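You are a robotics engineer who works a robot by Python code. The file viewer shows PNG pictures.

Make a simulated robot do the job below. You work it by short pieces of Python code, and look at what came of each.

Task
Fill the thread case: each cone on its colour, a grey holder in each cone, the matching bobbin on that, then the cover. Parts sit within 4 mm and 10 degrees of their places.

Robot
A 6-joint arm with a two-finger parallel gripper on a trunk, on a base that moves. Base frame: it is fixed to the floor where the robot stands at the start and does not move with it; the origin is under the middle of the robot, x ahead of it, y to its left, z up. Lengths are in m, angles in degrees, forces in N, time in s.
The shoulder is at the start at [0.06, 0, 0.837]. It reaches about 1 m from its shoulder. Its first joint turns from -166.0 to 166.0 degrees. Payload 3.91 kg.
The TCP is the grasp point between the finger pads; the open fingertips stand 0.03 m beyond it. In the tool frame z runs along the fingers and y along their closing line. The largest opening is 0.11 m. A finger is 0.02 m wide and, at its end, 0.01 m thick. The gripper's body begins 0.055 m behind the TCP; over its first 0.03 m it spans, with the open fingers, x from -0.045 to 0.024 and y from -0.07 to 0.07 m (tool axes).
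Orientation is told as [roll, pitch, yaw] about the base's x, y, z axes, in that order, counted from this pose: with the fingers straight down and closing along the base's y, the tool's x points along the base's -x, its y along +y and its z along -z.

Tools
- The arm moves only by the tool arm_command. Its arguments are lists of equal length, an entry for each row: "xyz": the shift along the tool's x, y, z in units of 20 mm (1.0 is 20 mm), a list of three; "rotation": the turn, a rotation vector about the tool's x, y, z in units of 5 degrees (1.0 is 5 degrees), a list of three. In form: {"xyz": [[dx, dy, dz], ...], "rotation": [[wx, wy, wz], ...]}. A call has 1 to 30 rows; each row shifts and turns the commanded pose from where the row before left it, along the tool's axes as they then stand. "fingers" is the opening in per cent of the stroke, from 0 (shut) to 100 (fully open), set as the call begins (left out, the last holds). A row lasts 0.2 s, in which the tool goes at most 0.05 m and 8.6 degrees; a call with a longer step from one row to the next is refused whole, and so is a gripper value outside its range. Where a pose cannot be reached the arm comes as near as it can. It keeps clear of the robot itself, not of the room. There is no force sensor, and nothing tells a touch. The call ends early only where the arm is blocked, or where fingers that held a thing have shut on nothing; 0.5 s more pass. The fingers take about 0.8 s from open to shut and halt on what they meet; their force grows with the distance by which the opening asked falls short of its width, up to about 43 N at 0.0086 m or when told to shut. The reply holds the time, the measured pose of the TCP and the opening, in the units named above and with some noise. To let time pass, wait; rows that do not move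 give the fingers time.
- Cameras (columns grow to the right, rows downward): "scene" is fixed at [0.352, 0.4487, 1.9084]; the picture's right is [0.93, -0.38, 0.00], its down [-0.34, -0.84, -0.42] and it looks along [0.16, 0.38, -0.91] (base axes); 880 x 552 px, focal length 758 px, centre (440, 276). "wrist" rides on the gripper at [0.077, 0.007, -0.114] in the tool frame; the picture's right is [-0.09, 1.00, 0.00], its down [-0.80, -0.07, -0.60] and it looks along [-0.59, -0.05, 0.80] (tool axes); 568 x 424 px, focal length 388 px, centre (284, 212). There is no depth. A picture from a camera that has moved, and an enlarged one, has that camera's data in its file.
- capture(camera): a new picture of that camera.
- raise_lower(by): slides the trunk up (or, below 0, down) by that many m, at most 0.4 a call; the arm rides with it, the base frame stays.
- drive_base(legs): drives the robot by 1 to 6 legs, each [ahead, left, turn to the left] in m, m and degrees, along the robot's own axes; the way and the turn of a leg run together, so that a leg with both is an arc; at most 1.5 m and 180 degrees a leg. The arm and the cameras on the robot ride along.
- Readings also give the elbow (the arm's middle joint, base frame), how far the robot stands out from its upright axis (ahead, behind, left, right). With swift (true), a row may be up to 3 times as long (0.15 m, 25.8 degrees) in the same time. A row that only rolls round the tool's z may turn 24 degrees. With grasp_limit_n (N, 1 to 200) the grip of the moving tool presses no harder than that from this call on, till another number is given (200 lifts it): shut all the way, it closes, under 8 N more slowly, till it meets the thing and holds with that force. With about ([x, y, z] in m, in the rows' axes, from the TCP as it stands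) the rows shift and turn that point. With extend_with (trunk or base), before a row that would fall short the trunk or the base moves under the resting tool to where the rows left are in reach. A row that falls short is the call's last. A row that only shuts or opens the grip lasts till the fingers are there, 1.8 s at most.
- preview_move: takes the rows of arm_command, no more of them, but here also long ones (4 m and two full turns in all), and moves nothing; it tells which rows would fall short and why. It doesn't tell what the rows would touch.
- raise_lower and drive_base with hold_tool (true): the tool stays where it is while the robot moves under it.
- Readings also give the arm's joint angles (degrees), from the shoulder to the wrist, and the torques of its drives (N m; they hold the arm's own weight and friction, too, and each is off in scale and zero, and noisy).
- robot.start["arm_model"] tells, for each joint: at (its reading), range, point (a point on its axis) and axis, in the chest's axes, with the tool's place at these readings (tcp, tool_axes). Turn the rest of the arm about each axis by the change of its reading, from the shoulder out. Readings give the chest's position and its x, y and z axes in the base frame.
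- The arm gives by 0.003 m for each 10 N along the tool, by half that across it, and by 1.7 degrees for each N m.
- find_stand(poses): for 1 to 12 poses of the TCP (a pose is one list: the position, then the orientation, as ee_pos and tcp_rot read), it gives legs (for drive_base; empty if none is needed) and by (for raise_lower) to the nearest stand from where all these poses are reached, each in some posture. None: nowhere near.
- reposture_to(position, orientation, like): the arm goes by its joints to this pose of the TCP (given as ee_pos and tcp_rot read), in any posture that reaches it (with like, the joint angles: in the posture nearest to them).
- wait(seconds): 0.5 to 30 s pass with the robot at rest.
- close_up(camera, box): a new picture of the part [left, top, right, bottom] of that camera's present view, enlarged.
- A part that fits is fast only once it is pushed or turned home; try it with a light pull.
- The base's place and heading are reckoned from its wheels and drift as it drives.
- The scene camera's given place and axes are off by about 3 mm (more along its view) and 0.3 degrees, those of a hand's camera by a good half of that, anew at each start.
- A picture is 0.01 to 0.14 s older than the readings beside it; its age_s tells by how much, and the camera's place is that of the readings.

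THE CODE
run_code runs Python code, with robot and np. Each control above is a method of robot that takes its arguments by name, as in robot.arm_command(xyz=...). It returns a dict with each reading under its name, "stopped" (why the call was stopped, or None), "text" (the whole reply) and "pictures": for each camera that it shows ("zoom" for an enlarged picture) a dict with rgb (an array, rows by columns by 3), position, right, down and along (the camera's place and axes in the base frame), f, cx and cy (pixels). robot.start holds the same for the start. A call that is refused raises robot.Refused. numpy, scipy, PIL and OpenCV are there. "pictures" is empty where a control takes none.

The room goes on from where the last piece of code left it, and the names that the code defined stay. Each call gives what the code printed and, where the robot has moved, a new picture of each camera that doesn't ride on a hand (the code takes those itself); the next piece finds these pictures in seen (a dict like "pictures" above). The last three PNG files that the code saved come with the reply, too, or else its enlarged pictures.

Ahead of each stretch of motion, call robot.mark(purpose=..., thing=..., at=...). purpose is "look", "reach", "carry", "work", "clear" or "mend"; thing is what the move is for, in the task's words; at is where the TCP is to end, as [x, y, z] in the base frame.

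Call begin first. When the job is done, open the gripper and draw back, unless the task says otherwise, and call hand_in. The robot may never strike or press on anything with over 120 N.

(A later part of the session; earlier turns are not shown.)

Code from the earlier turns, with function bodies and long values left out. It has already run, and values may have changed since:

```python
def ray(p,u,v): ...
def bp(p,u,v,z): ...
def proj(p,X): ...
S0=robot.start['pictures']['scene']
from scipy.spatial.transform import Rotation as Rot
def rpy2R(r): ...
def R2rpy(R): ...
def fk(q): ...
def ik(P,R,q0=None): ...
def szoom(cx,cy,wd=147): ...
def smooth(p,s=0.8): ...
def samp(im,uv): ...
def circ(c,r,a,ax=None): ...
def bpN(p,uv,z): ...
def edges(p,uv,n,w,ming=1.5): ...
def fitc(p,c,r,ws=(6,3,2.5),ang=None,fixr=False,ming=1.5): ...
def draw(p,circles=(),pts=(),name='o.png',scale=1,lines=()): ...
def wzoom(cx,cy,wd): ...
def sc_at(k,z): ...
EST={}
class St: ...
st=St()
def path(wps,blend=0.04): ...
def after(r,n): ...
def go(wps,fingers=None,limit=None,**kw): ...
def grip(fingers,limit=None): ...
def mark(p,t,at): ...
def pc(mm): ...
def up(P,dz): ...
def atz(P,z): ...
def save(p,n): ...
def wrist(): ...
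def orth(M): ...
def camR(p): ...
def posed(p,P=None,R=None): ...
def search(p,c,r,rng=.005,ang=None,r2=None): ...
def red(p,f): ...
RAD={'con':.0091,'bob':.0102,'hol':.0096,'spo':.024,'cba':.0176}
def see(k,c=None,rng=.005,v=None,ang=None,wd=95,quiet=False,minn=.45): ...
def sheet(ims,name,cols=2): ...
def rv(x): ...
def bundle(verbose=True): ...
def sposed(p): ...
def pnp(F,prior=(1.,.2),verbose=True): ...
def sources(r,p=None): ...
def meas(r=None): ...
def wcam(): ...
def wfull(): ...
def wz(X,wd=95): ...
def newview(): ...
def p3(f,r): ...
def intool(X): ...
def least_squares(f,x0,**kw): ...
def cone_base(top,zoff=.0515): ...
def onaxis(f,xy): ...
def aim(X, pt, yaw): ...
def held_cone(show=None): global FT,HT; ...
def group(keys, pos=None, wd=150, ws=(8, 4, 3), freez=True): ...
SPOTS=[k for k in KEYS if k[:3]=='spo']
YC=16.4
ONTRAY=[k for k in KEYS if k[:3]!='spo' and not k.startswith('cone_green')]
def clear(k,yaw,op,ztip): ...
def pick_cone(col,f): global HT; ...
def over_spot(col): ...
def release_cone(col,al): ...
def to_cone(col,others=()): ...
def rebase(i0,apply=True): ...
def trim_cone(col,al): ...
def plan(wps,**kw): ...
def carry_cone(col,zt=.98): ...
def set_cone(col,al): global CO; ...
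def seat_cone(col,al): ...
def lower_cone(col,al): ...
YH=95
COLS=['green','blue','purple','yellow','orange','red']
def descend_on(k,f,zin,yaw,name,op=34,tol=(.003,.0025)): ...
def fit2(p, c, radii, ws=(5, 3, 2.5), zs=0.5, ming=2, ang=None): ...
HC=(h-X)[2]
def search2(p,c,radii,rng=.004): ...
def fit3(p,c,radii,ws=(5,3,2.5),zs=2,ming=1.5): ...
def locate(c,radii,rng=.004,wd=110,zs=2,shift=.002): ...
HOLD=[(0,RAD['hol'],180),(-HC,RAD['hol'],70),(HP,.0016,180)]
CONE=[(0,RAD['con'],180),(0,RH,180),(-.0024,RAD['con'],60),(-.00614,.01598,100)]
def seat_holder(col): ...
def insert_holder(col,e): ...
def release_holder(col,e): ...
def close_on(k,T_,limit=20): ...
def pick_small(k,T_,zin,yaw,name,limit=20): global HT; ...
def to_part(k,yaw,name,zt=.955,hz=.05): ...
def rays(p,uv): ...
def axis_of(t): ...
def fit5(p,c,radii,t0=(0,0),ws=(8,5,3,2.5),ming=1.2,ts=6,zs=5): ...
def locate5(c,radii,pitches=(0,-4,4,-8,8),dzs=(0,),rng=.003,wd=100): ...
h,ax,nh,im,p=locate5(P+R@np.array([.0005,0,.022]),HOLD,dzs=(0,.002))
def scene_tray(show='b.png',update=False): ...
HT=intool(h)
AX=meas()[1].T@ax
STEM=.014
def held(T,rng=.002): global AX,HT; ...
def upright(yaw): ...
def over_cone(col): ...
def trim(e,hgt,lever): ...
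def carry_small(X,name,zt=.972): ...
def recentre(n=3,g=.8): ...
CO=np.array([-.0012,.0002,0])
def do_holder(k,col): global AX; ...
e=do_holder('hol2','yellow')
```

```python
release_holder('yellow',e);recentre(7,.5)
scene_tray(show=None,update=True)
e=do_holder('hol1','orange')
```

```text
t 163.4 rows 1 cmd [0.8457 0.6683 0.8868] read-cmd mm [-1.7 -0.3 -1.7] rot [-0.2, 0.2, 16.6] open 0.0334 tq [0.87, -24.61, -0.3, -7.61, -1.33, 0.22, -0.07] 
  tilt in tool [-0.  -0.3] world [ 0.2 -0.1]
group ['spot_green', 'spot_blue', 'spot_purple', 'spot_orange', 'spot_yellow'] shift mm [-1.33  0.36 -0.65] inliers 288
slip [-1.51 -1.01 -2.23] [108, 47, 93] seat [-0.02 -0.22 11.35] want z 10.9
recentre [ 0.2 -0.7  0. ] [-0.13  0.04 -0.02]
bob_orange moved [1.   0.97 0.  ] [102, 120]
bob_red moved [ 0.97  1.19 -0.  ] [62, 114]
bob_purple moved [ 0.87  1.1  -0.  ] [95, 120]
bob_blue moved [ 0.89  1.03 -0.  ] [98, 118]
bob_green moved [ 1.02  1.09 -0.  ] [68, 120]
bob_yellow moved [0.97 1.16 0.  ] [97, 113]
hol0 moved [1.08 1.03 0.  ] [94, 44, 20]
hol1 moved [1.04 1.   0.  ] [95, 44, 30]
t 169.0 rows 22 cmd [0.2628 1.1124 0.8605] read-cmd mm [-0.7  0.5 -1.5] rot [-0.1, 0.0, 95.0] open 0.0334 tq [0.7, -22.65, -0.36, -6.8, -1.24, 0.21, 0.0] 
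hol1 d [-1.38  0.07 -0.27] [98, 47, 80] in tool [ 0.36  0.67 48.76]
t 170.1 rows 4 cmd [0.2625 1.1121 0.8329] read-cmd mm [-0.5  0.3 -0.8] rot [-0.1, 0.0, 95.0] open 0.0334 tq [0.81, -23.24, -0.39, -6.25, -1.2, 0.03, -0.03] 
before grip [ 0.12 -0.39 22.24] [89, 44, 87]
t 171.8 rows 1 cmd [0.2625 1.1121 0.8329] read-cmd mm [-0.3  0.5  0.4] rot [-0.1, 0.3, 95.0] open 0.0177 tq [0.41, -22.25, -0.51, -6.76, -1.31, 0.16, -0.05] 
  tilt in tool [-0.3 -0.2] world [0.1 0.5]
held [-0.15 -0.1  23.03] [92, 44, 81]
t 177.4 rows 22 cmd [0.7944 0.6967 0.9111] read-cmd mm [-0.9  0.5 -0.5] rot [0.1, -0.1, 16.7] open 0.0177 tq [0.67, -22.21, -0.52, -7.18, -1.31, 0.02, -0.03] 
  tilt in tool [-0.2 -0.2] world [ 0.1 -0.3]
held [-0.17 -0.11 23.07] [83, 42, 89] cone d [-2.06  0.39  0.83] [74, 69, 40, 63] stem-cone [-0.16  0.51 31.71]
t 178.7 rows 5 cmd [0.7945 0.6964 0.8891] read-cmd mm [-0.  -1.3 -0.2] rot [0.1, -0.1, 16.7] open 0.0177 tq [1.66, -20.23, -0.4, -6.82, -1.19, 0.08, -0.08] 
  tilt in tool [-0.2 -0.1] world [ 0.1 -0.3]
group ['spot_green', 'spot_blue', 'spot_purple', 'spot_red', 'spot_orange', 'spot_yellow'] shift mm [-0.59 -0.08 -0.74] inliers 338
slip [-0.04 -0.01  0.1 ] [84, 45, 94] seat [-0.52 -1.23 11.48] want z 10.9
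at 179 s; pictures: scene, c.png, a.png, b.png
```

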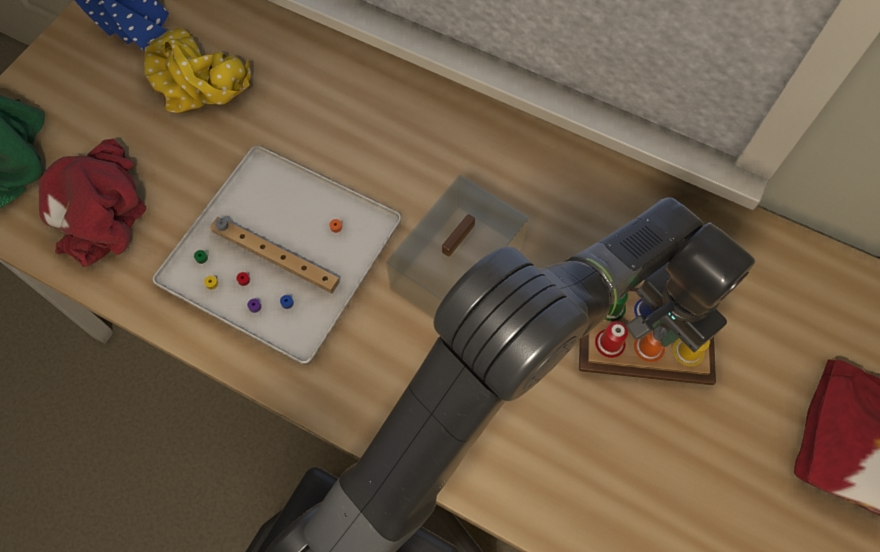

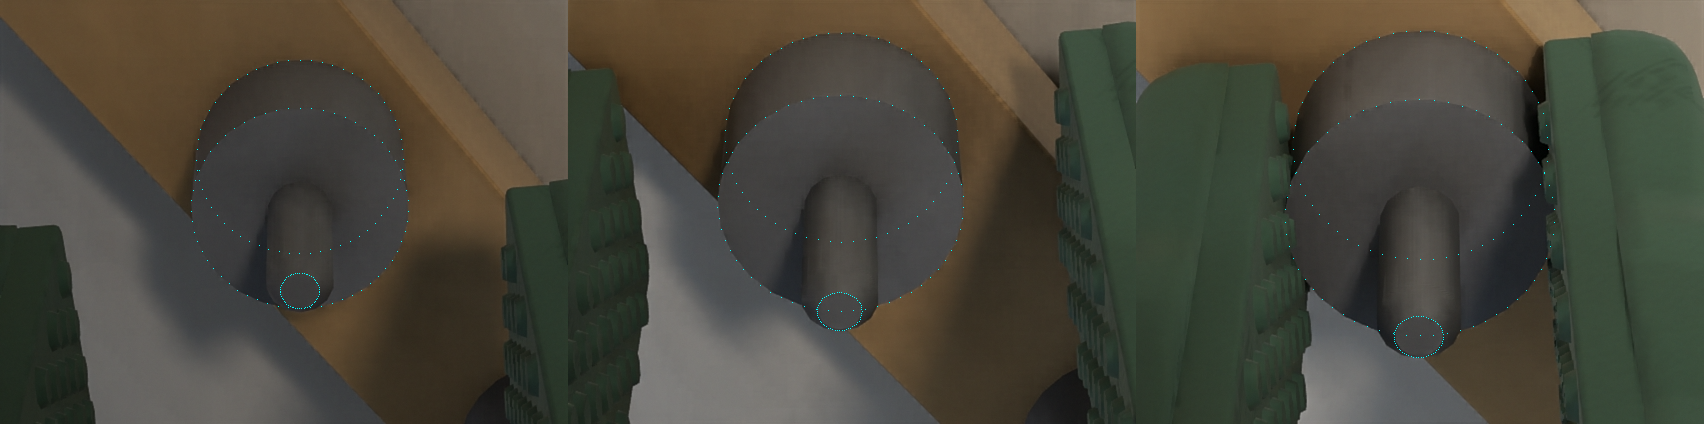

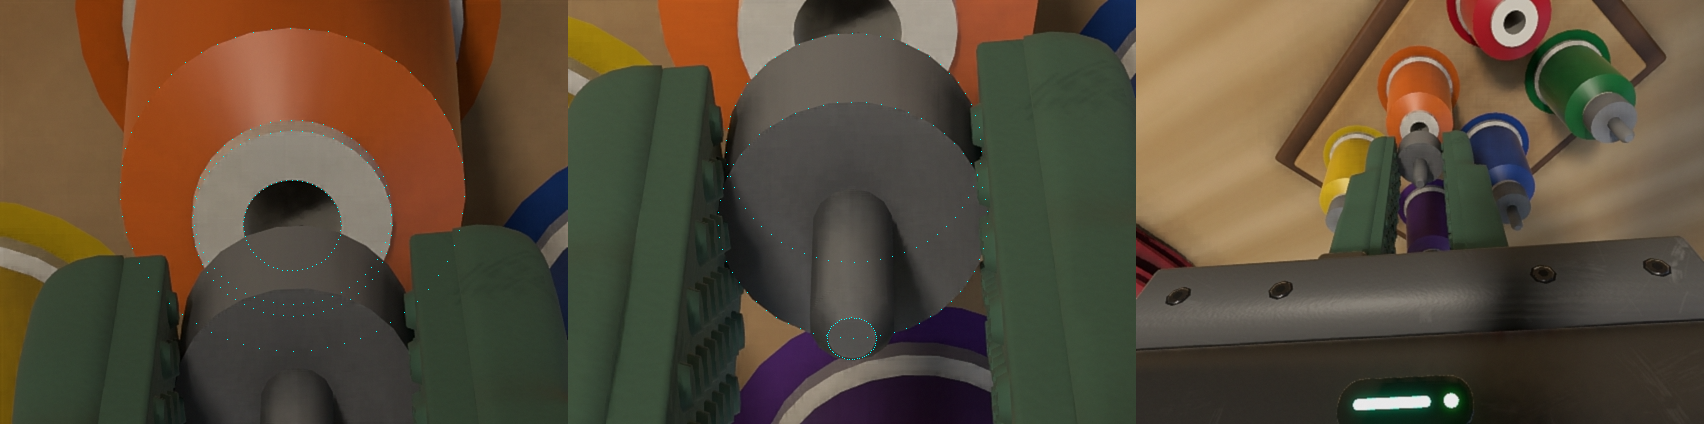

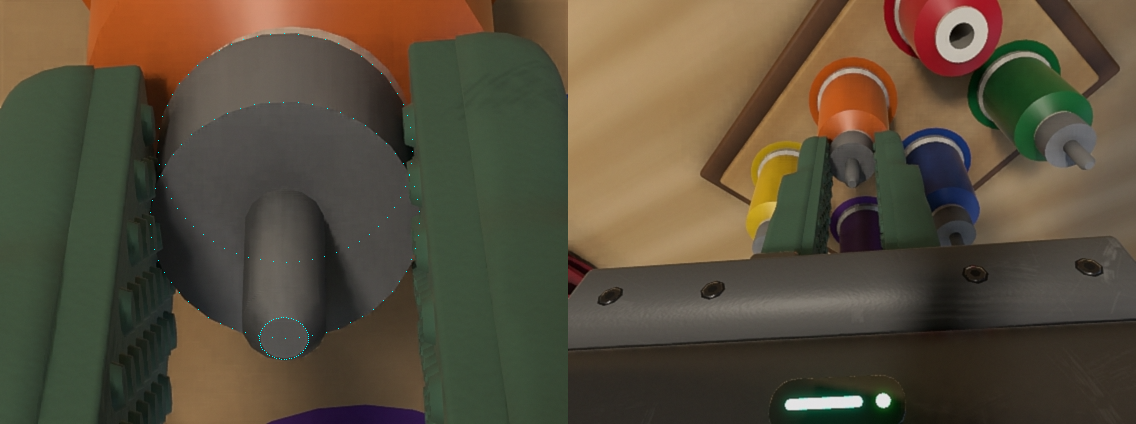

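```python
release_holder('orange',e);recentre(7,.5)
scene_tray(show=None,update=True)
e=do_holder('hol0','red')
```

```text
t 179.6 rows 1 cmd [0.7945 0.6964 0.8891] read-cmd mm [ 0.1 -1.4 -1. ] rot [0.1, 0.0, 16.7] open 0.0337 tq [1.28, -22.39, -0.31, -7.1, -1.21, -0.01, -0.07] 
  tilt in tool [-0.3  0.2] world [0.2 0.1]
group ['spot_green', 'spot_blue', 'spot_purple', 'spot_red', 'spot_orange', 'spot_yellow'] shift mm [-0.65 -0.53 -0.5 ] inliers 400
slip [ 0.08 -0.12 -1.19] [108, 47, 101] seat [-0.45 -1.04 11.63] want z 10.9
recentre [-0.6 -0.2  0. ] [ 0.03 -0.04  0.13]
bob_orange moved [ 0.45 -0.45  0.  ] [93, 120]
bob_red moved [ 0.47 -0.55 -0.  ] [66, 113]
bob_purple moved [ 0.51 -0.56 -0.  ] [91, 120]
bob_blue moved [ 0.49 -0.52 -0.  ] [101, 118]
bob_green moved [ 0.47 -0.55 -0.  ] [67, 120]
bob_yellow moved [ 0.51 -0.58  0.  ] [98, 113]
hol0 moved [ 0.46 -0.55  0.  ] [94, 45, 15]
t 184.6 rows 21 cmd [0.2376 1.1425 0.8606] read-cmd mm [ 1.3  1.5 -2.5] rot [-0.3, 0.2, 94.8] open 0.0337 tq [0.96, -24.02, -0.16, -7.02, -1.16, -0.01, -0.05] 
hol0 d [-0.62 -0.09 -0.41] [99, 47, 87] in tool [ 1.26  2.27 48.01]
t 185.7 rows 4 cmd [0.2362 1.1415 0.833 ] read-cmd mm [0.8 0.3 0. ] rot [-0.3, 0.3, 94.8] open 0.0337 tq [0.99, -24.55, -0.16, -6.64, -1.17, 0.03, -0.1] 
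before grip [-0.65  0.35 21.58] [79, 44, 86]
t 187.5 rows 1 cmd [0.2362 1.1415 0.833 ] read-cmd mm [ 0.8  0.3 -0.1] rot [-0.1, 0.0, 94.8] open 0.0174 tq [0.3, -23.36, -0.31, -6.76, -1.12, -0.03, -0.04] 
  tilt in tool [ 0.5 -0.7] world [ 0.6 -0.5]
held [-0.48 -0.15 22.07] [86, 42, 88]
t 193.1 rows 22 cmd [0.7413 0.7246 0.91  ] read-cmd mm [-0.2 -0.8  1.1] rot [0.0, -0.1, 16.5] open 0.0174 tq [1.18, -20.15, -0.45, -7.07, -1.17, 0.19, -0.04] 
  tilt in tool [ 0.5 -0.6] world [-0.5 -0.8]
held [-0.53 -0.15 22.14] [86, 43, 87] cone d [-1.12 -0.33  0.68] [76, 75, 38, 63] stem-cone [ 0.01  0.19 33.32]
t 194.5 rows 5 cmd [0.7414 0.7244 0.8864] read-cmd mm [0.8 0.4 1.4] rot [-0.2, 0.0, 16.5] open 0.0174 tq [-0.42, -18.57, -0.53, -6.64, -0.59, -0.72, 0.0] 
  tilt in tool [ 0.3 -0.6] world [-0.2 -0.5]
group ['spot_green', 'spot_blue', 'spot_red', 'spot_orange'] shift mm [-0.1   0.18 -1.28] inliers 231
slip [-0.05 -0.01  0.07] [89, 41, 87] seat [-0.09  0.31 11.92] want z 10.9
at 194 s; pictures: scene, c.png, a.png, b.png
```

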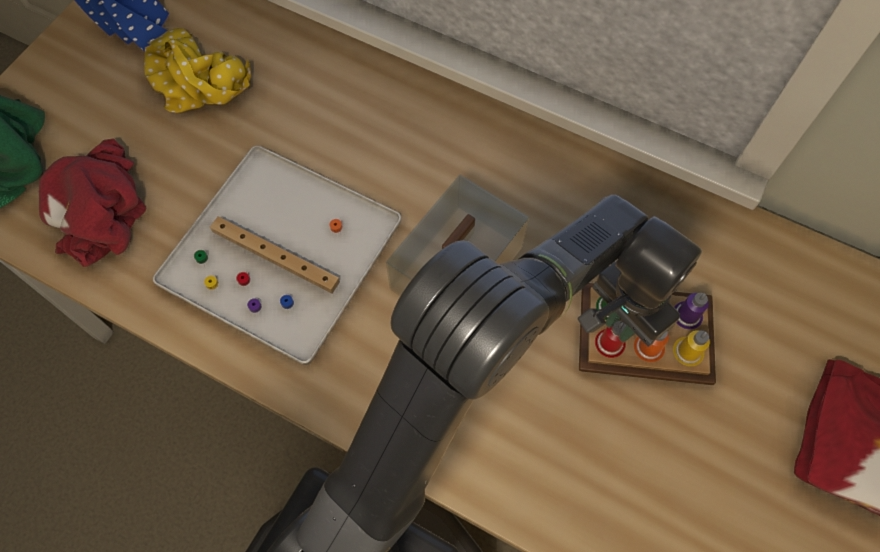

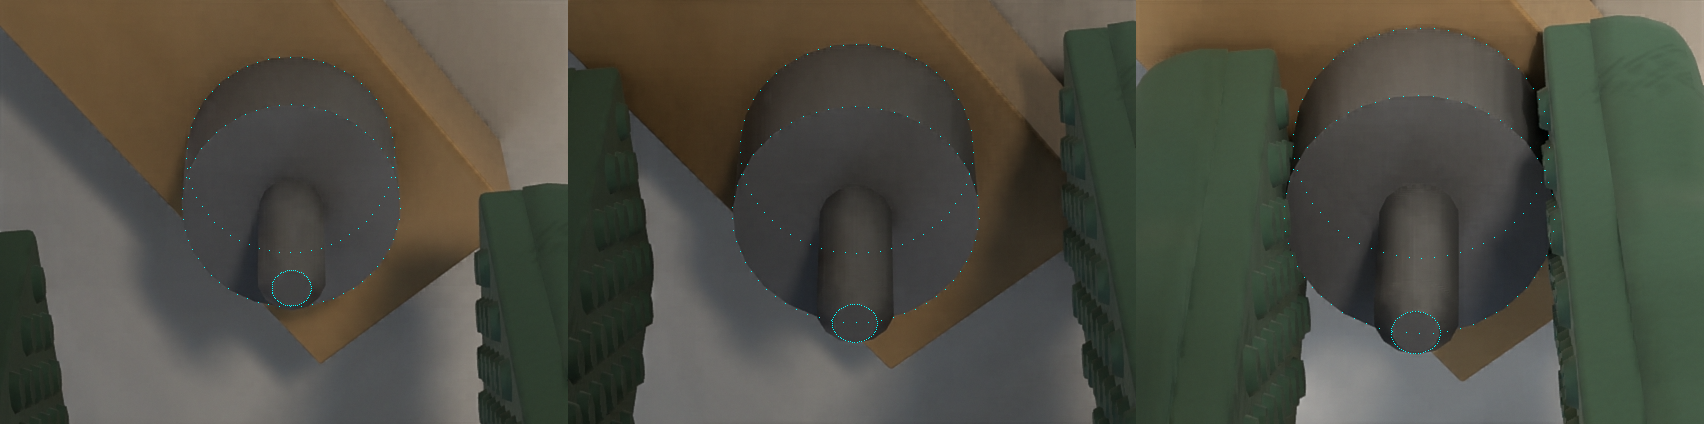

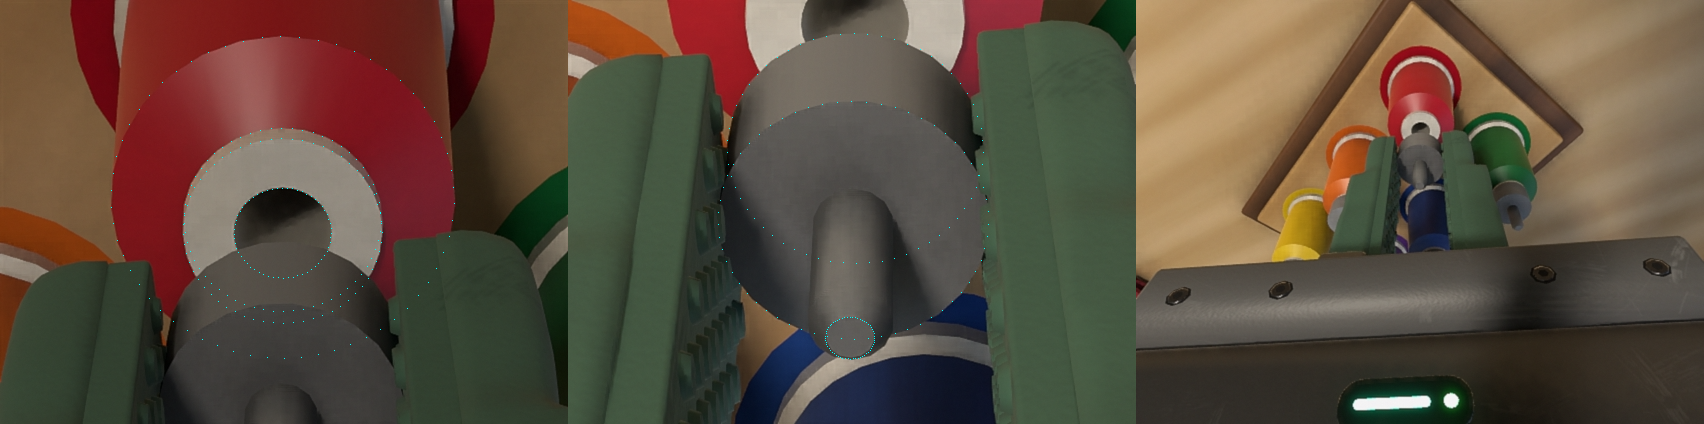

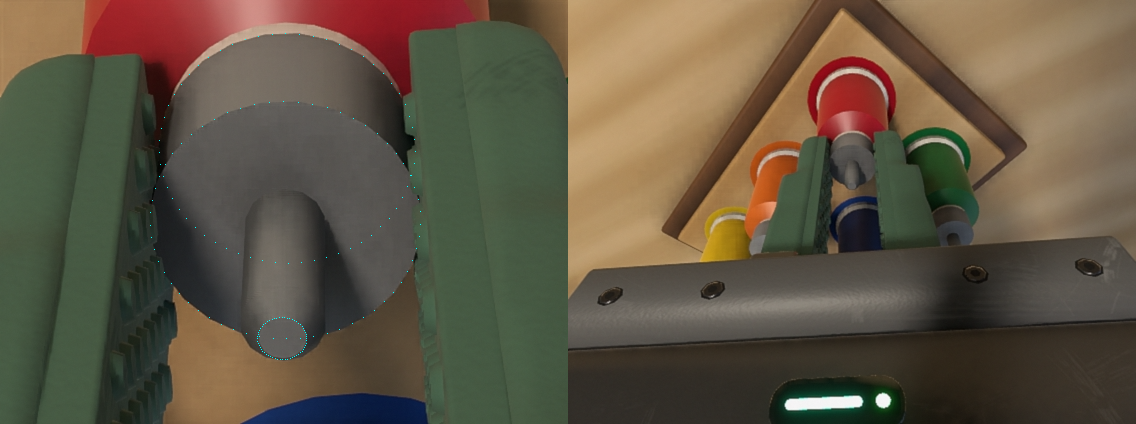

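```python
release_holder('red',e);recentre(7,.5)
scene_tray(show=None,update=True)
SP=sposed(S0);TC=[bp(SP,*uv,.79) for uv in [(153,279),(257,144),(404,213),(307,365)]]
for k in ONTRAY:
    ds=[]
    for i in range(4):
        a_,b_=TC[i],TC[(i+1)%4];t=(b_-a_)/np.linalg.norm(b_-a_);ds.append(abs(np.cross(t,atz(EST[k],.79)-a_)[2]))
    print(k,'rim',round(min(ds)*1000),[(y,clear(k,y,.034,.7835)[0]) for y in (55,70,85)])
YB=70
to_part('bob_green',YB,'green bobbin')
f=see('bob_green');c=p3(f,RAD['bob']);p=f['p'];a0=np.degrees(np.arctan2(*(p['position']-c)[[1,0]]))
g3=fitc(p,c,.00305);print('hole',g3['r'])
sheet([draw(p,circles=[(c,RAD['bob']),(c,g3['r']),(up(c,-.0115),RAD['bob'])],name=None),p,wfull()],'a.png',3)
Zc=sposed(szoom(654,322,165));cs=[]
for col in COLS:
    k='holP_'+col;c_,n=fit3(Zc,search2(Zc,EST[k],HOLD,.002),HOLD,ws=(3,2),zs=.01);cs+=[(up(c_,dz),r) for dz,r,_ in HOLD]
    print(col,((c_-EST[k])*1000).round(2),n)
draw(Zc,circles=cs,name='b.png');
```

```text
t 195.2 rows 1 cmd [0.7414 0.7244 0.8864] read-cmd mm [ 1.4  1.8 -0.3] rot [-0.3, 0.1, 16.5] open 0.0336 tq [0.75, -20.39, -0.29, -6.66, -1.2, -0.03, -0.02] 
  tilt in tool [-0.1 -0.3] world [0.2 0. ]
group ['spot_green', 'spot_blue', 'spot_red', 'spot_orange'] shift mm [-0.36  0.56 -0.32] inliers 298
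slip [ 1.19 -0.76 -2.4 ] [108, 44, 101] seat [-0.19  0.24 11.67] want z 10.9
recentre [0.7 0.3 0. ] [-0.05 -0.14 -0.01]
bob_orange moved [ 0.13 -0.02  0.  ] [98, 115]
bob_red moved [ 0.11  0.04 -0.  ] [63, 113]
bob_purple moved [ 0.11  0.02 -0.  ] [99, 118]
bob_blue moved [ 0.1  0.  -0. ] [105, 117]
bob_green moved [ 0.11  0.04 -0.  ] [52, 120]
bob_yellow moved [0.1  0.07 0.  ] [76, 120]
bob_orange rim 74 [(55, np.float64(129.4)), (70, np.float64(122.8)), (85, np.float64(117.8))]
bob_red rim 72 [(55, np.float64(11.3)), (70, np.float64(13.1)), (85, np.float64(12.7))]
bob_purple rim 42 [(55, np.float64(11.3)), (70, np.float64(13.2)), (85, np.float64(12.7))]
bob_blue rim 73 [(55, np.float64(11.3)), (70, np.float64(13.2)), (85, np.float64(12.7))]
bob_green rim 43 [(55, np.float64(18.9)), (70, np.float64(25.7)), (85, np.float64(29.6))]
bob_yellow rim 41 [(55, np.float64(11.3)), (70, np.float64(13.1)), (85, np.float64(12.7))]
t 200.4 rows 21 cmd [0.1885 1.1078 0.8431] read-cmd mm [-1.7  1.5  0.5] rot [0.0, 0.0, 69.8] open 0.0336 tq [1.04, -22.85, -0.36, -6.79, -1.12, 0.01, -0.1] 
bob_green [0.1879 1.1075 0.793 ] d mm [-0.57 -0.4 ] r 10.10 n 0.97 rms 0.35
hole 0.003139680082908116
green [-0.1  -0.04  0.  ] [86, 13, 86]
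blue [-0.22  0.03  0.  ] [88, 32, 86]
purple [0.08 0.13 0.  ] [94, 27, 59]
yellow [-0.03  0.1   0.  ] [78, 44, 93]
orange [-0.16 -0.03  0.  ] [82, 41, 78]
red [-0.11  0.05  0.  ] [75, 22, 78]
at 200 s; pictures: scene, a.png, b.png
```

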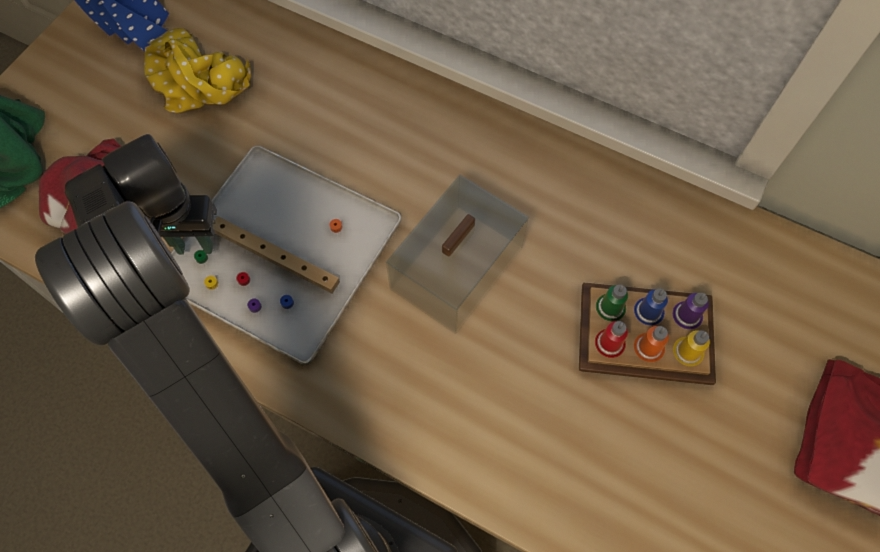

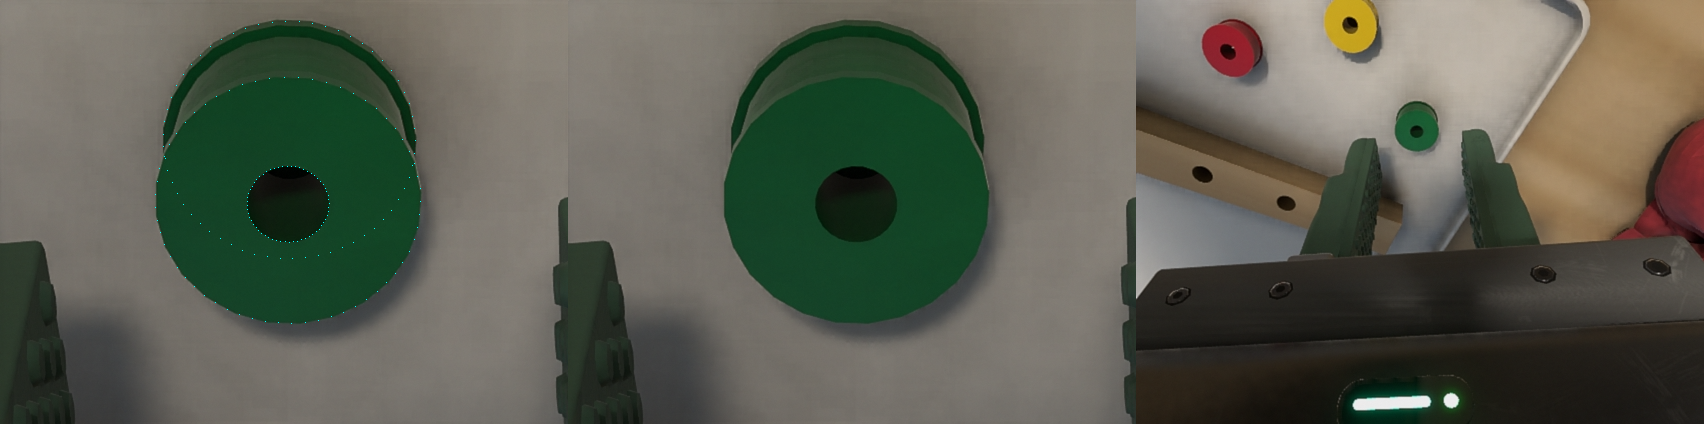

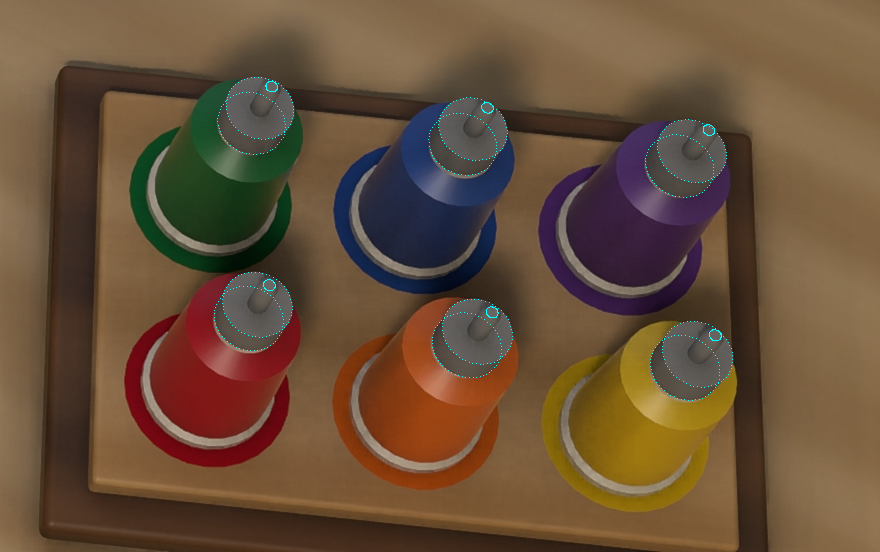

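```python
fb=dict(fitc(p,up(c,-.0116),RAD['bob'],ang=a0+np.linspace(-60,60,60),fixr=True,ws=(2.5,2)),p=p);HB=(c-onaxis(fb,c)[0])[2];print('bobbin height',HB)
BOB=[(0,RAD['bob'],180),(-HB,RAD['bob'],70),(0,.00314,180)]
HOLT=[(0,RAD['hol'],180),(-HC,RAD['hol'],80),(0,.00277,70)]
def over_pin(col):
    k='holP_'+col;h,nh,im2,sl=held(BOB)
    d,ims,ng=group(SPOTS)
    c,n,im,p=locate(EST[k]+d,HOLT,rng=.0012,zs=.3);e=h-c
    e[:2]-=(meas()[1]@AX)[:2]*HB*.8
    print('held',(HT*1000).round(2),nh,'holder vs spots',((c-EST[k]-d)*1000).round(2),n,'bobbin-holder',(e*1000).round(2))
    sheet([im,im2,wfull()],'a.png',3)
    assert n[0]>35 and n[1]>20 and nh[0]>55 and nh[2]>60 and ng>100
    return e
pick_small('bob_green',BOB,.0208,YB,'green bobbin')
carry_small(up(EST['holP_green'],.034),'green bobbin',zt=.965)
e=over_pin('green')
```

```text
bobbin height 0.01171784005197618
bob_green d [-0.33  0.07 -1.15] [117, 31, 120] in tool [ 0.89 -1.76 51.7 ]
t 201.7 rows 4 cmd [0.1894 1.1068 0.8145] read-cmd mm [1.9 1.9 2.5] rot [0.0, 0.1, 69.8] open 0.0336 tq [0.33, -23.27, 0.0, -6.12, -1.12, -0.03, -0.01] 
before grip [ 1.22  1.91 23.37] [118, 33, 120]
Traceback (most recent call last):
  File "code46", line 14, in <module>
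    pick_small('bob_green',BOB,.0208,YB,'green bobbin')
    ~~~~~~~~~~^^^^^^^^^^^^^^^^^^^^^^^^^^^^^^^^^^^^^^^^^
  File "code38", line 13, in pick_small
    assert n[0]>60 and abs(q[0])<.0035 and abs(q[1])<.002 and abs(q[2]-zin)<.0022
           ^^^^^^^^^^^^^^^^^^^^^^^^^^^^^^^^^^^^^^^^^^^^^^^^^^^^^^^^^^^^^^^^^^^^^^
AssertionError
at 202 s; pictures: scene, c.png
```

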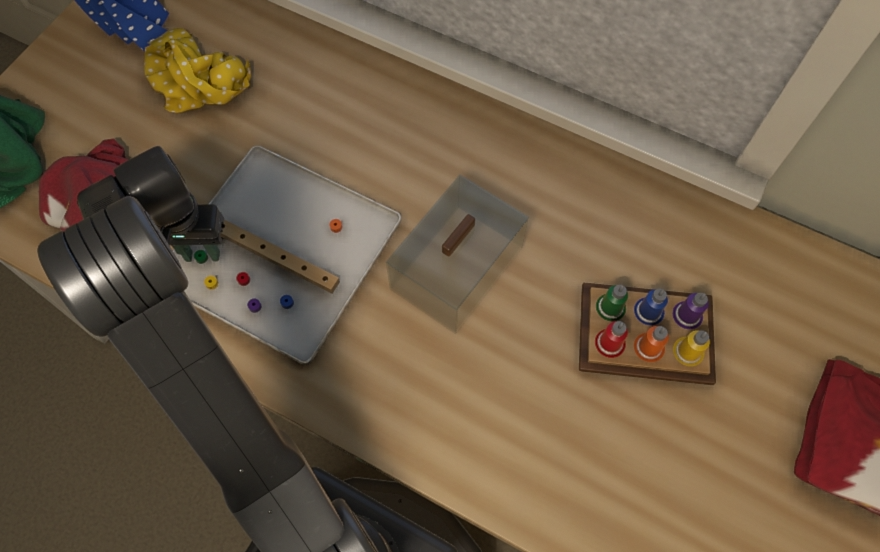

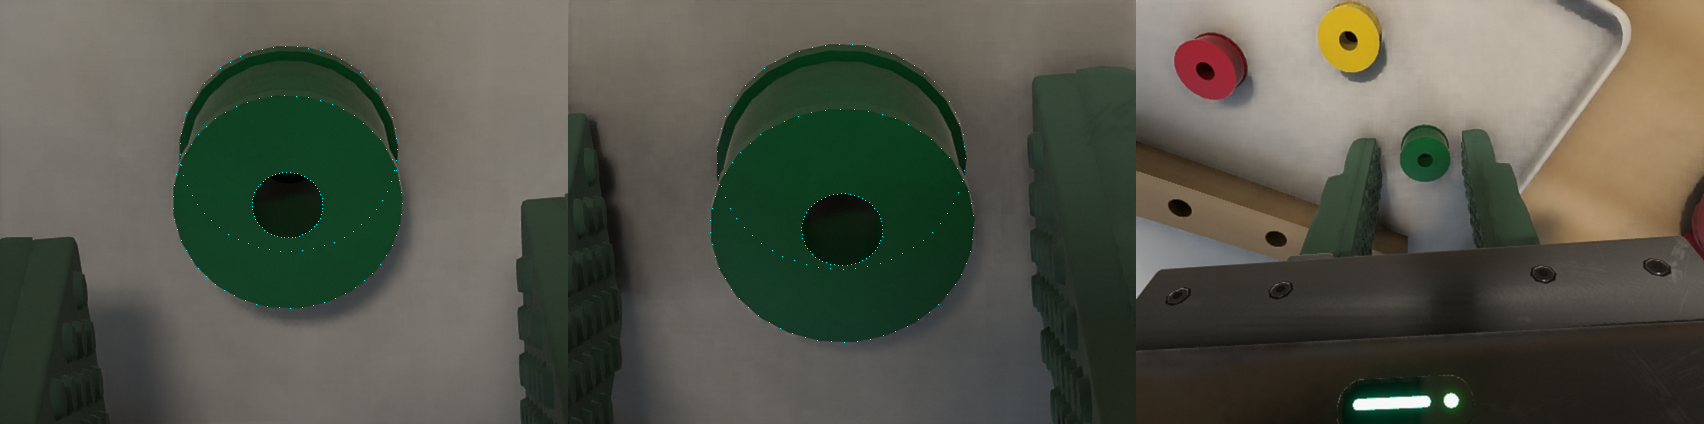

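```python
def pick_small(k,T_,zin,yaw,name,limit=20):
    global HT
    c,n,im,p=locate(EST[k],T_,.005,shift=0,zs=4);print(k,'d',((c-EST[k])*1000).round(2),n,'in tool',(intool(c)*1000).round(2))
    sheet([im,wfull()],'c.png');assert n[0]>70 and n[2]>70 and abs(c[2]-EST[k][2])<.004
    T=aim(c,np.array([0,0,zin]),yaw);T[:2]=.6*c[:2]+.4*T[:2];T[2]=EST[k][2]+zin;mark('reach',name,T)
    go([atz(T,st.P[2]-.008),T],vmax=.055,blend=.005,slow1=(.004,.025))
    c,n,im2,p=locate(c,T_,.004,shift=0,zs=4);q=intool(c);print('before grip',(q*1000).round(2),n)
    sheet([im,im2,wfull()],'c.png',3)
    assert n[0]>60 and n[2]>70 and abs(q[0])<.006 and abs(q[1])<.005 and abs(q[2]-zin)<.005
    if abs(q[0])>.0035 or abs(q[1])>.0028 or q[2]-zin>.0022:
        go([st.P+.75*(st.R@(q-[0,0,zin]))],vmax=.03)
        c,n,im2,p=locate(c,T_,.004,shift=0,zs=4);q=intool(c);print('before grip',(q*1000).round(2),n)
    HT=q*[1,0,1]
    sheet([im,im2,close_on(k,T_,limit)],'c.png',3)
go([st.P+st.R@np.array([.0007,.0012,.002])],vmax=.03)
c,n,im2,p=locate(EST['bob_green'],BOB,.004,shift=0,zs=4);HT=intool(c)*[1,0,1];print(intool(c)*1000)
sheet([im2,close_on('bob_green',BOB)],'c.png')
carry_small(up(EST['holP_green'],.034),'green bobbin',zt=.965)
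e=over_pin('green')
```

```text
t 202.2 rows 1 cmd [0.1881 1.1066 0.8125] read-cmd mm [0.  0.6 1.5] rot [0.0, 0.0, 69.8] open 0.0336 tq [0.48, -23.15, -0.21, -5.97, -0.98, -0.02, -0.04] 
[ 0.0084  0.2247 21.2501]
t 203.9 rows 1 cmd [0.1881 1.1066 0.8125] read-cmd mm [-0.2  0.2  1.7] rot [-0.2, -0.2, 69.8] open 0.0194 tq [0.47, -22.84, -0.43, -6.4, -1.21, -0.01, -0.06] 
  tilt in tool [-0. -0.] world [-0.2 -0.2]
held [-0.13 -0.11 20.95] [96, 35, 120]
t 209.4 rows 22 cmd [0.7691 0.7773 0.9216] read-cmd mm [ 1.9 -0.8  0.1] rot [0.2, -0.1, 16.2] open 0.0194 tq [0.69, -22.19, -0.15, -7.7, -1.4, 0.02, -0.02] 
  tilt in tool [-0. -0.] world [ 0.  -0.3]
group ['spot_green', 'spot_blue', 'spot_purple', 'spot_red', 'spot_orange', 'spot_yellow'] shift mm [-0.74 -0.03  0.75] inliers 358
held [-0.13 -0.1  20.91] [95, 42, 120] holder vs spots [ 0.03 -0.02  0.03] [77, 38, 26] bobbin-holder [ 1.44 -0.33 33.27]
at 209 s; pictures: scene, c.png, a.png
```

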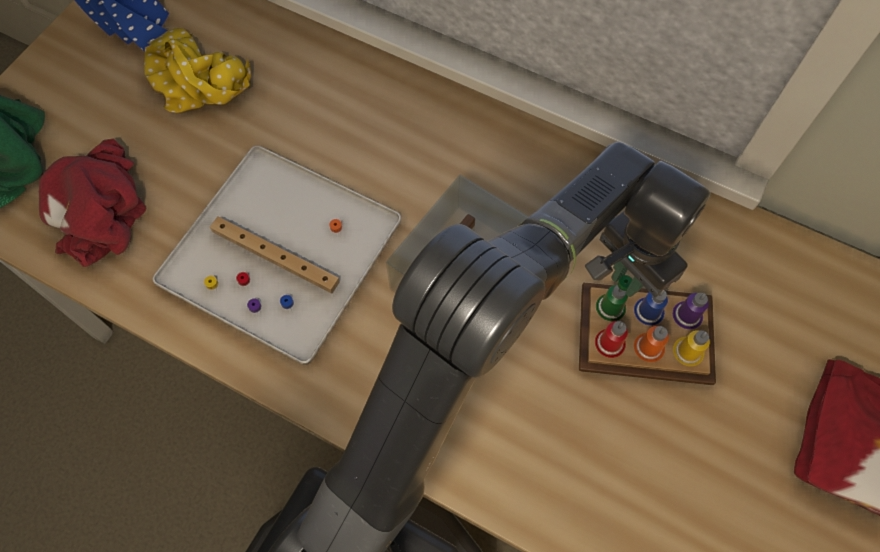

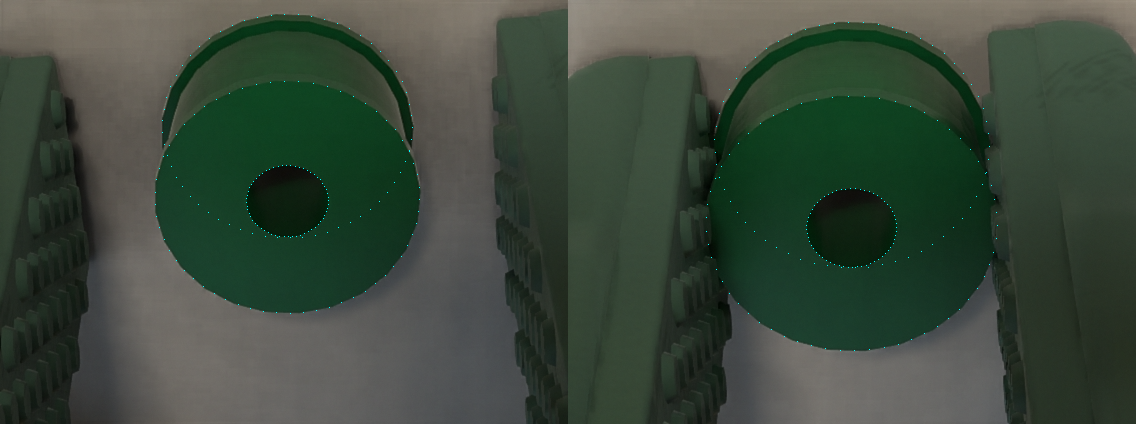

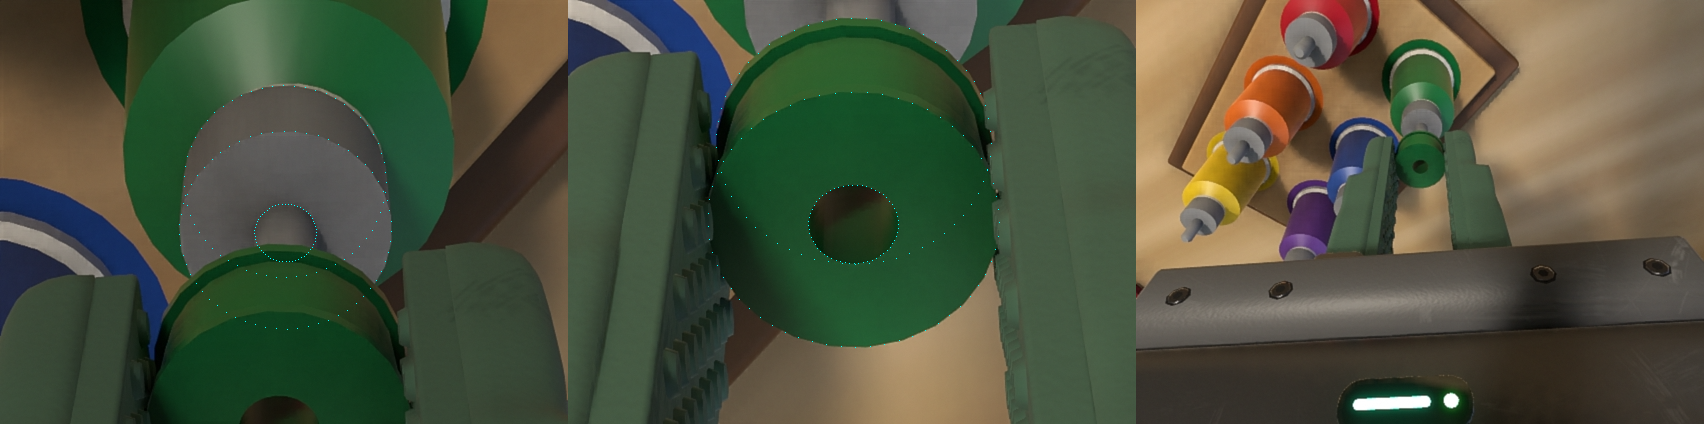

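```python
def seat_bob(col):
    h,nh,im,sl=held(BOB,.003)
    d,ims,n=group(SPOTS);e=h-EST['holP_'+col]-d
    print('slip',(sl*1000).round(2),nh,'seat',(e*1000).round(2),'want z',round(HB*1000,1))
    sheet([im,wfull()],'b.png');return e
def insert_bob(col,e):
    T=st.P-[e[0],e[1],e[2]-HB+.0006];mark('carry',col+' bobbin',T)
    go([atz(T,st.P[2]-.0015),T],vmax=.03,blend=.001,slow0=(.007,.02))
    return seat_bob(col)
def set_bob(col,e):
    for i in range(2):
        if np.hypot(*e[:2])>(.0011,.0014)[i] or np.degrees(np.hypot(*(meas()[1]@AX)[:2]))>1.8:
            trim(e,.0295,HB*.8);e=over_pin(col)
        else: break
    assert np.hypot(*e[:2])<.0014 and e[2]>.0265
    return insert_bob(col,e*[.75,.75,1])
e=set_bob('green',e)
```

```text
t 209.9 rows 1 cmd [0.7679 0.7776 0.9178] read-cmd mm [-0.2 -0.7  0.5] rot [0.2, -0.1, 16.2] open 0.0194 tq [0.61, -22.24, -0.41, -7.45, -1.32, 0.07, -0.04] 
  tilt in tool [-0.1 -0. ] world [ 0.  -0.2]
group ['spot_green', 'spot_blue', 'spot_purple', 'spot_red', 'spot_orange', 'spot_yellow'] shift mm [-1.93 -0.32  0.  ] inliers 352
held [-0.12 -0.11 20.9 ] [92, 45, 120] holder vs spots [0.01 0.   0.23] [67, 46, 16] bobbin-holder [-0.65  0.33 30.43]
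t 211.0 rows 4 cmd [0.7684 0.7773 0.8984] read-cmd mm [-0.   0.   0.9] rot [0.1, -0.2, 16.2] open 0.0194 tq [0.32, -19.91, -0.38, -6.26, -0.99, 0.25, -0.03] 
  tilt in tool [-0. -0.] world [-0.1 -0.2]
group ['spot_green', 'spot_blue', 'spot_purple', 'spot_red', 'spot_orange', 'spot_yellow'] shift mm [ 0.37  0.38 -0.12] inliers 341
slip [-0.05 -0.    0.1 ] [100, 39, 77] seat [-2.17  0.   11.68] want z 11.7
at 211 s; pictures: scene, a.png, b.png
```

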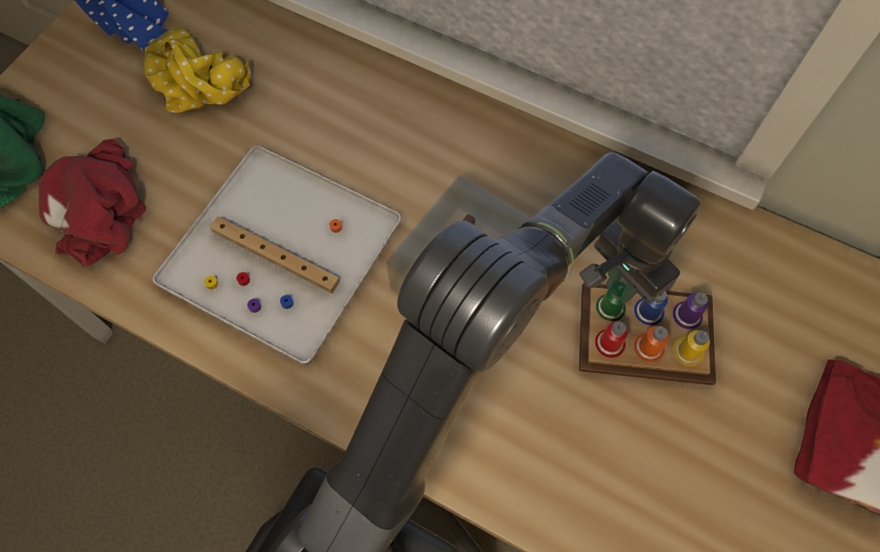

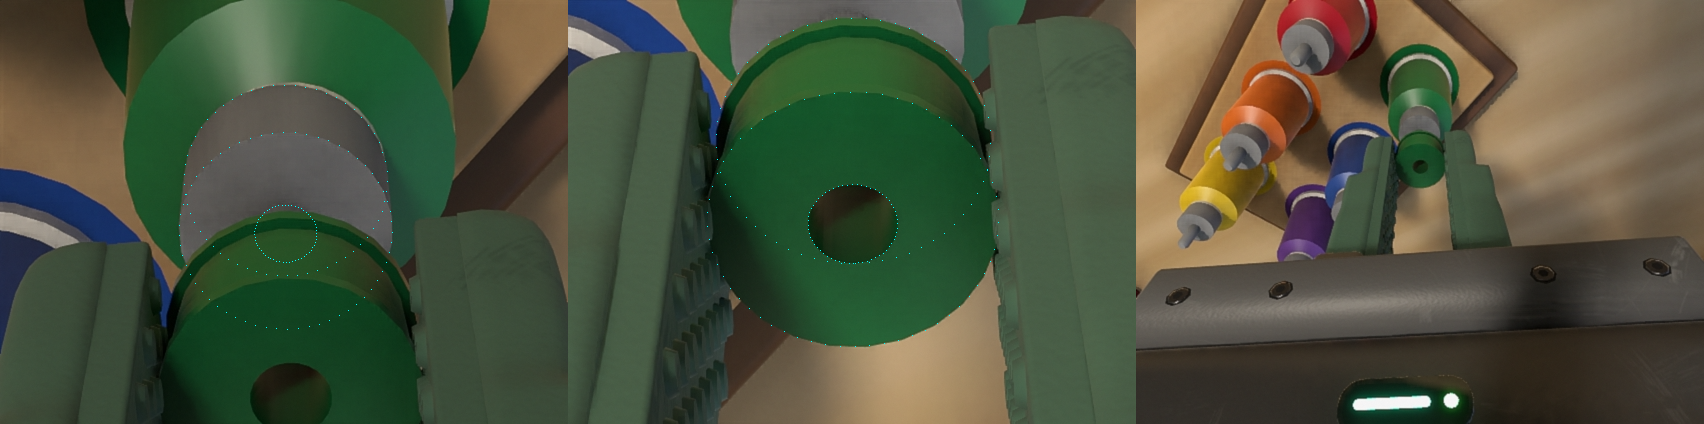

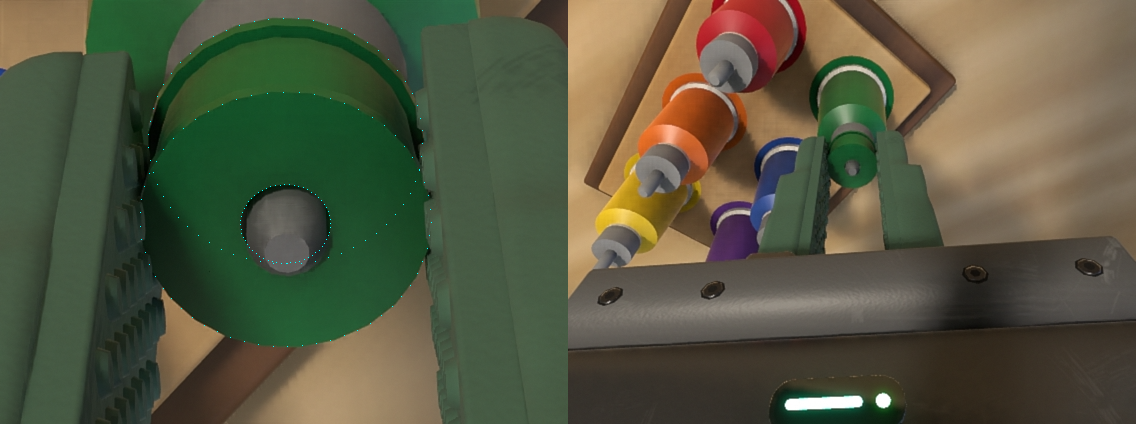

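```python
def release_bob(col,e):
    assert e[2]<HB+.002 and np.hypot(*e[:2])<.003
    mark('clear',col+' bobbin',up(st.P,.04));grip(pc(34))
    e=seat_bob(col);EST['bobP_'+col]=EST['holP_'+col]+e;print('bobbin-spot',((EST['bobP_'+col]-EST['spot_'+col])*1000).round(2));assert e[2]<HB+.0012
def do_bob(col):
    to_part('bob_'+col,YB,col+' bobbin')
    pick_small('bob_'+col,BOB,.0208,YB,col+' bobbin')
    carry_small(up(EST['holP_'+col],.0335),col+' bobbin',zt=.968)
    return set_bob(col,over_pin(col))
release_bob('green',e);recentre(7,.5)
e=do_bob('blue')
```

```text
t 211.6 rows 1 cmd [0.7684 0.7773 0.8984] read-cmd mm [-2.4 -1.8 -0.6] rot [0.1, -0.2, 16.2] open 0.0344 tq [0.87, -21.76, -0.42, -7.36, -1.19, 0.23, -0.05] 
  tilt in tool [-0.3  0.1] world [ 0.1 -0. ]
group ['spot_green', 'spot_blue', 'spot_purple', 'spot_red', 'spot_orange', 'spot_yellow'] shift mm [-1.86 -1.06 -0.58] inliers 359
slip [-1.62  0.23 -0.98] [116, 38, 70] seat [-0.85  0.3  11.63] want z 11.7
bobbin-spot [-0.95  0.17 79.13]
recentre [ 0.1 -0.1  0. ] [ 0.13 -0.07 -0.18]
t 216.1 rows 17 cmd [0.2967 0.979  0.8431] read-cmd mm [-0.9 -0.3 -0.5] rot [-0.1, 0.3, 70.0] open 0.0344 tq [0.78, -16.6, -0.5, -5.56, -0.86, 0.0, -0.09] 
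bob_blue d [-1.04 -0.15 -0.35] [116, 27, 120] in tool [-0.35  0.19 49.79]
t 217.3 rows 4 cmd [0.2961 0.9791 0.8139] read-cmd mm [-1.9  0.4  1.1] rot [-0.1, 0.3, 70.0] open 0.0344 tq [0.38, -17.71, -0.48, -4.84, -0.86, -0.02, -0.03] 
before grip [-0.67 -1.79 21.5 ] [120, 33, 120]
t 219.0 rows 1 cmd [0.2961 0.9791 0.8139] read-cmd mm [-3.4  0.   1.3] rot [-0.2, 0.1, 70.1] open 0.0194 tq [1.0, -16.46, -0.27, -5.07, -0.71, -0.02, -0.09] 
  tilt in tool [-0.2 -0.1] world [-0.   0.2]
held [-0.93 -0.13 21.73] [100, 35, 120]
t 224.1 rows 20 cmd [0.8211 0.7492 0.9218] read-cmd mm [-0.4  2.7 -1.7] rot [-0.1, 0.3, 16.6] open 0.0194 tq [0.85, -24.07, -0.6, -7.63, -1.42, 0.01, -0.06] 
  tilt in tool [-0.2 -0.1] world [0.5 0. ]
group ['spot_green', 'spot_blue', 'spot_purple', 'spot_orange', 'spot_yellow'] shift mm [-0.89  1.81 -0.64] inliers 294
held [-0.91 -0.11 21.64] [98, 42, 120] holder vs spots [-0.09  0.08 -0.09] [72, 46, 23] bobbin-holder [-0.88  0.88 32.53]
t 224.6 rows 1 cmd [0.822  0.7484 0.9188] read-cmd mm [-0.4  1.7 -1.2] rot [-0.1, 0.3, 16.6] open 0.0194 tq [1.11, -23.15, -0.43, -8.13, -1.25, 0.2, -0.07] 
  tilt in tool [-0.3 -0.1] world [0.5 0.1]
group ['spot_green', 'spot_blue', 'spot_purple', 'spot_orange', 'spot_yellow'] shift mm [-0.56  0.42 -0.29] inliers 285
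held [-0.9  -0.11 21.61] [99, 45, 120] holder vs spots [-0.14  0.05  0.  ] [65, 46, 17] bobbin-holder [-0.27  0.49 29.61]
t 225.7 rows 4 cmd [0.8221 0.748  0.9004] read-cmd mm [-0.2 -0.  -1.4] rot [-0.1, 0.3, 16.6] open 0.0194 tq [0.74, -22.51, -0.31, -7.09, -1.13, -0.09, -0.03] 
  tilt in tool [-0.2 -0.1] world [0.4 0.1]
group ['spot_green', 'spot_blue', 'spot_purple', 'spot_orange', 'spot_yellow'] shift mm [-0.96  0.65 -0.85] inliers 278
slip [-0.02 -0.    0.03] [101, 40, 73] seat [ 0.4  -1.78 11.54] want z 11.7
at 226 s; pictures: scene, c.png, a.png, b.png
```

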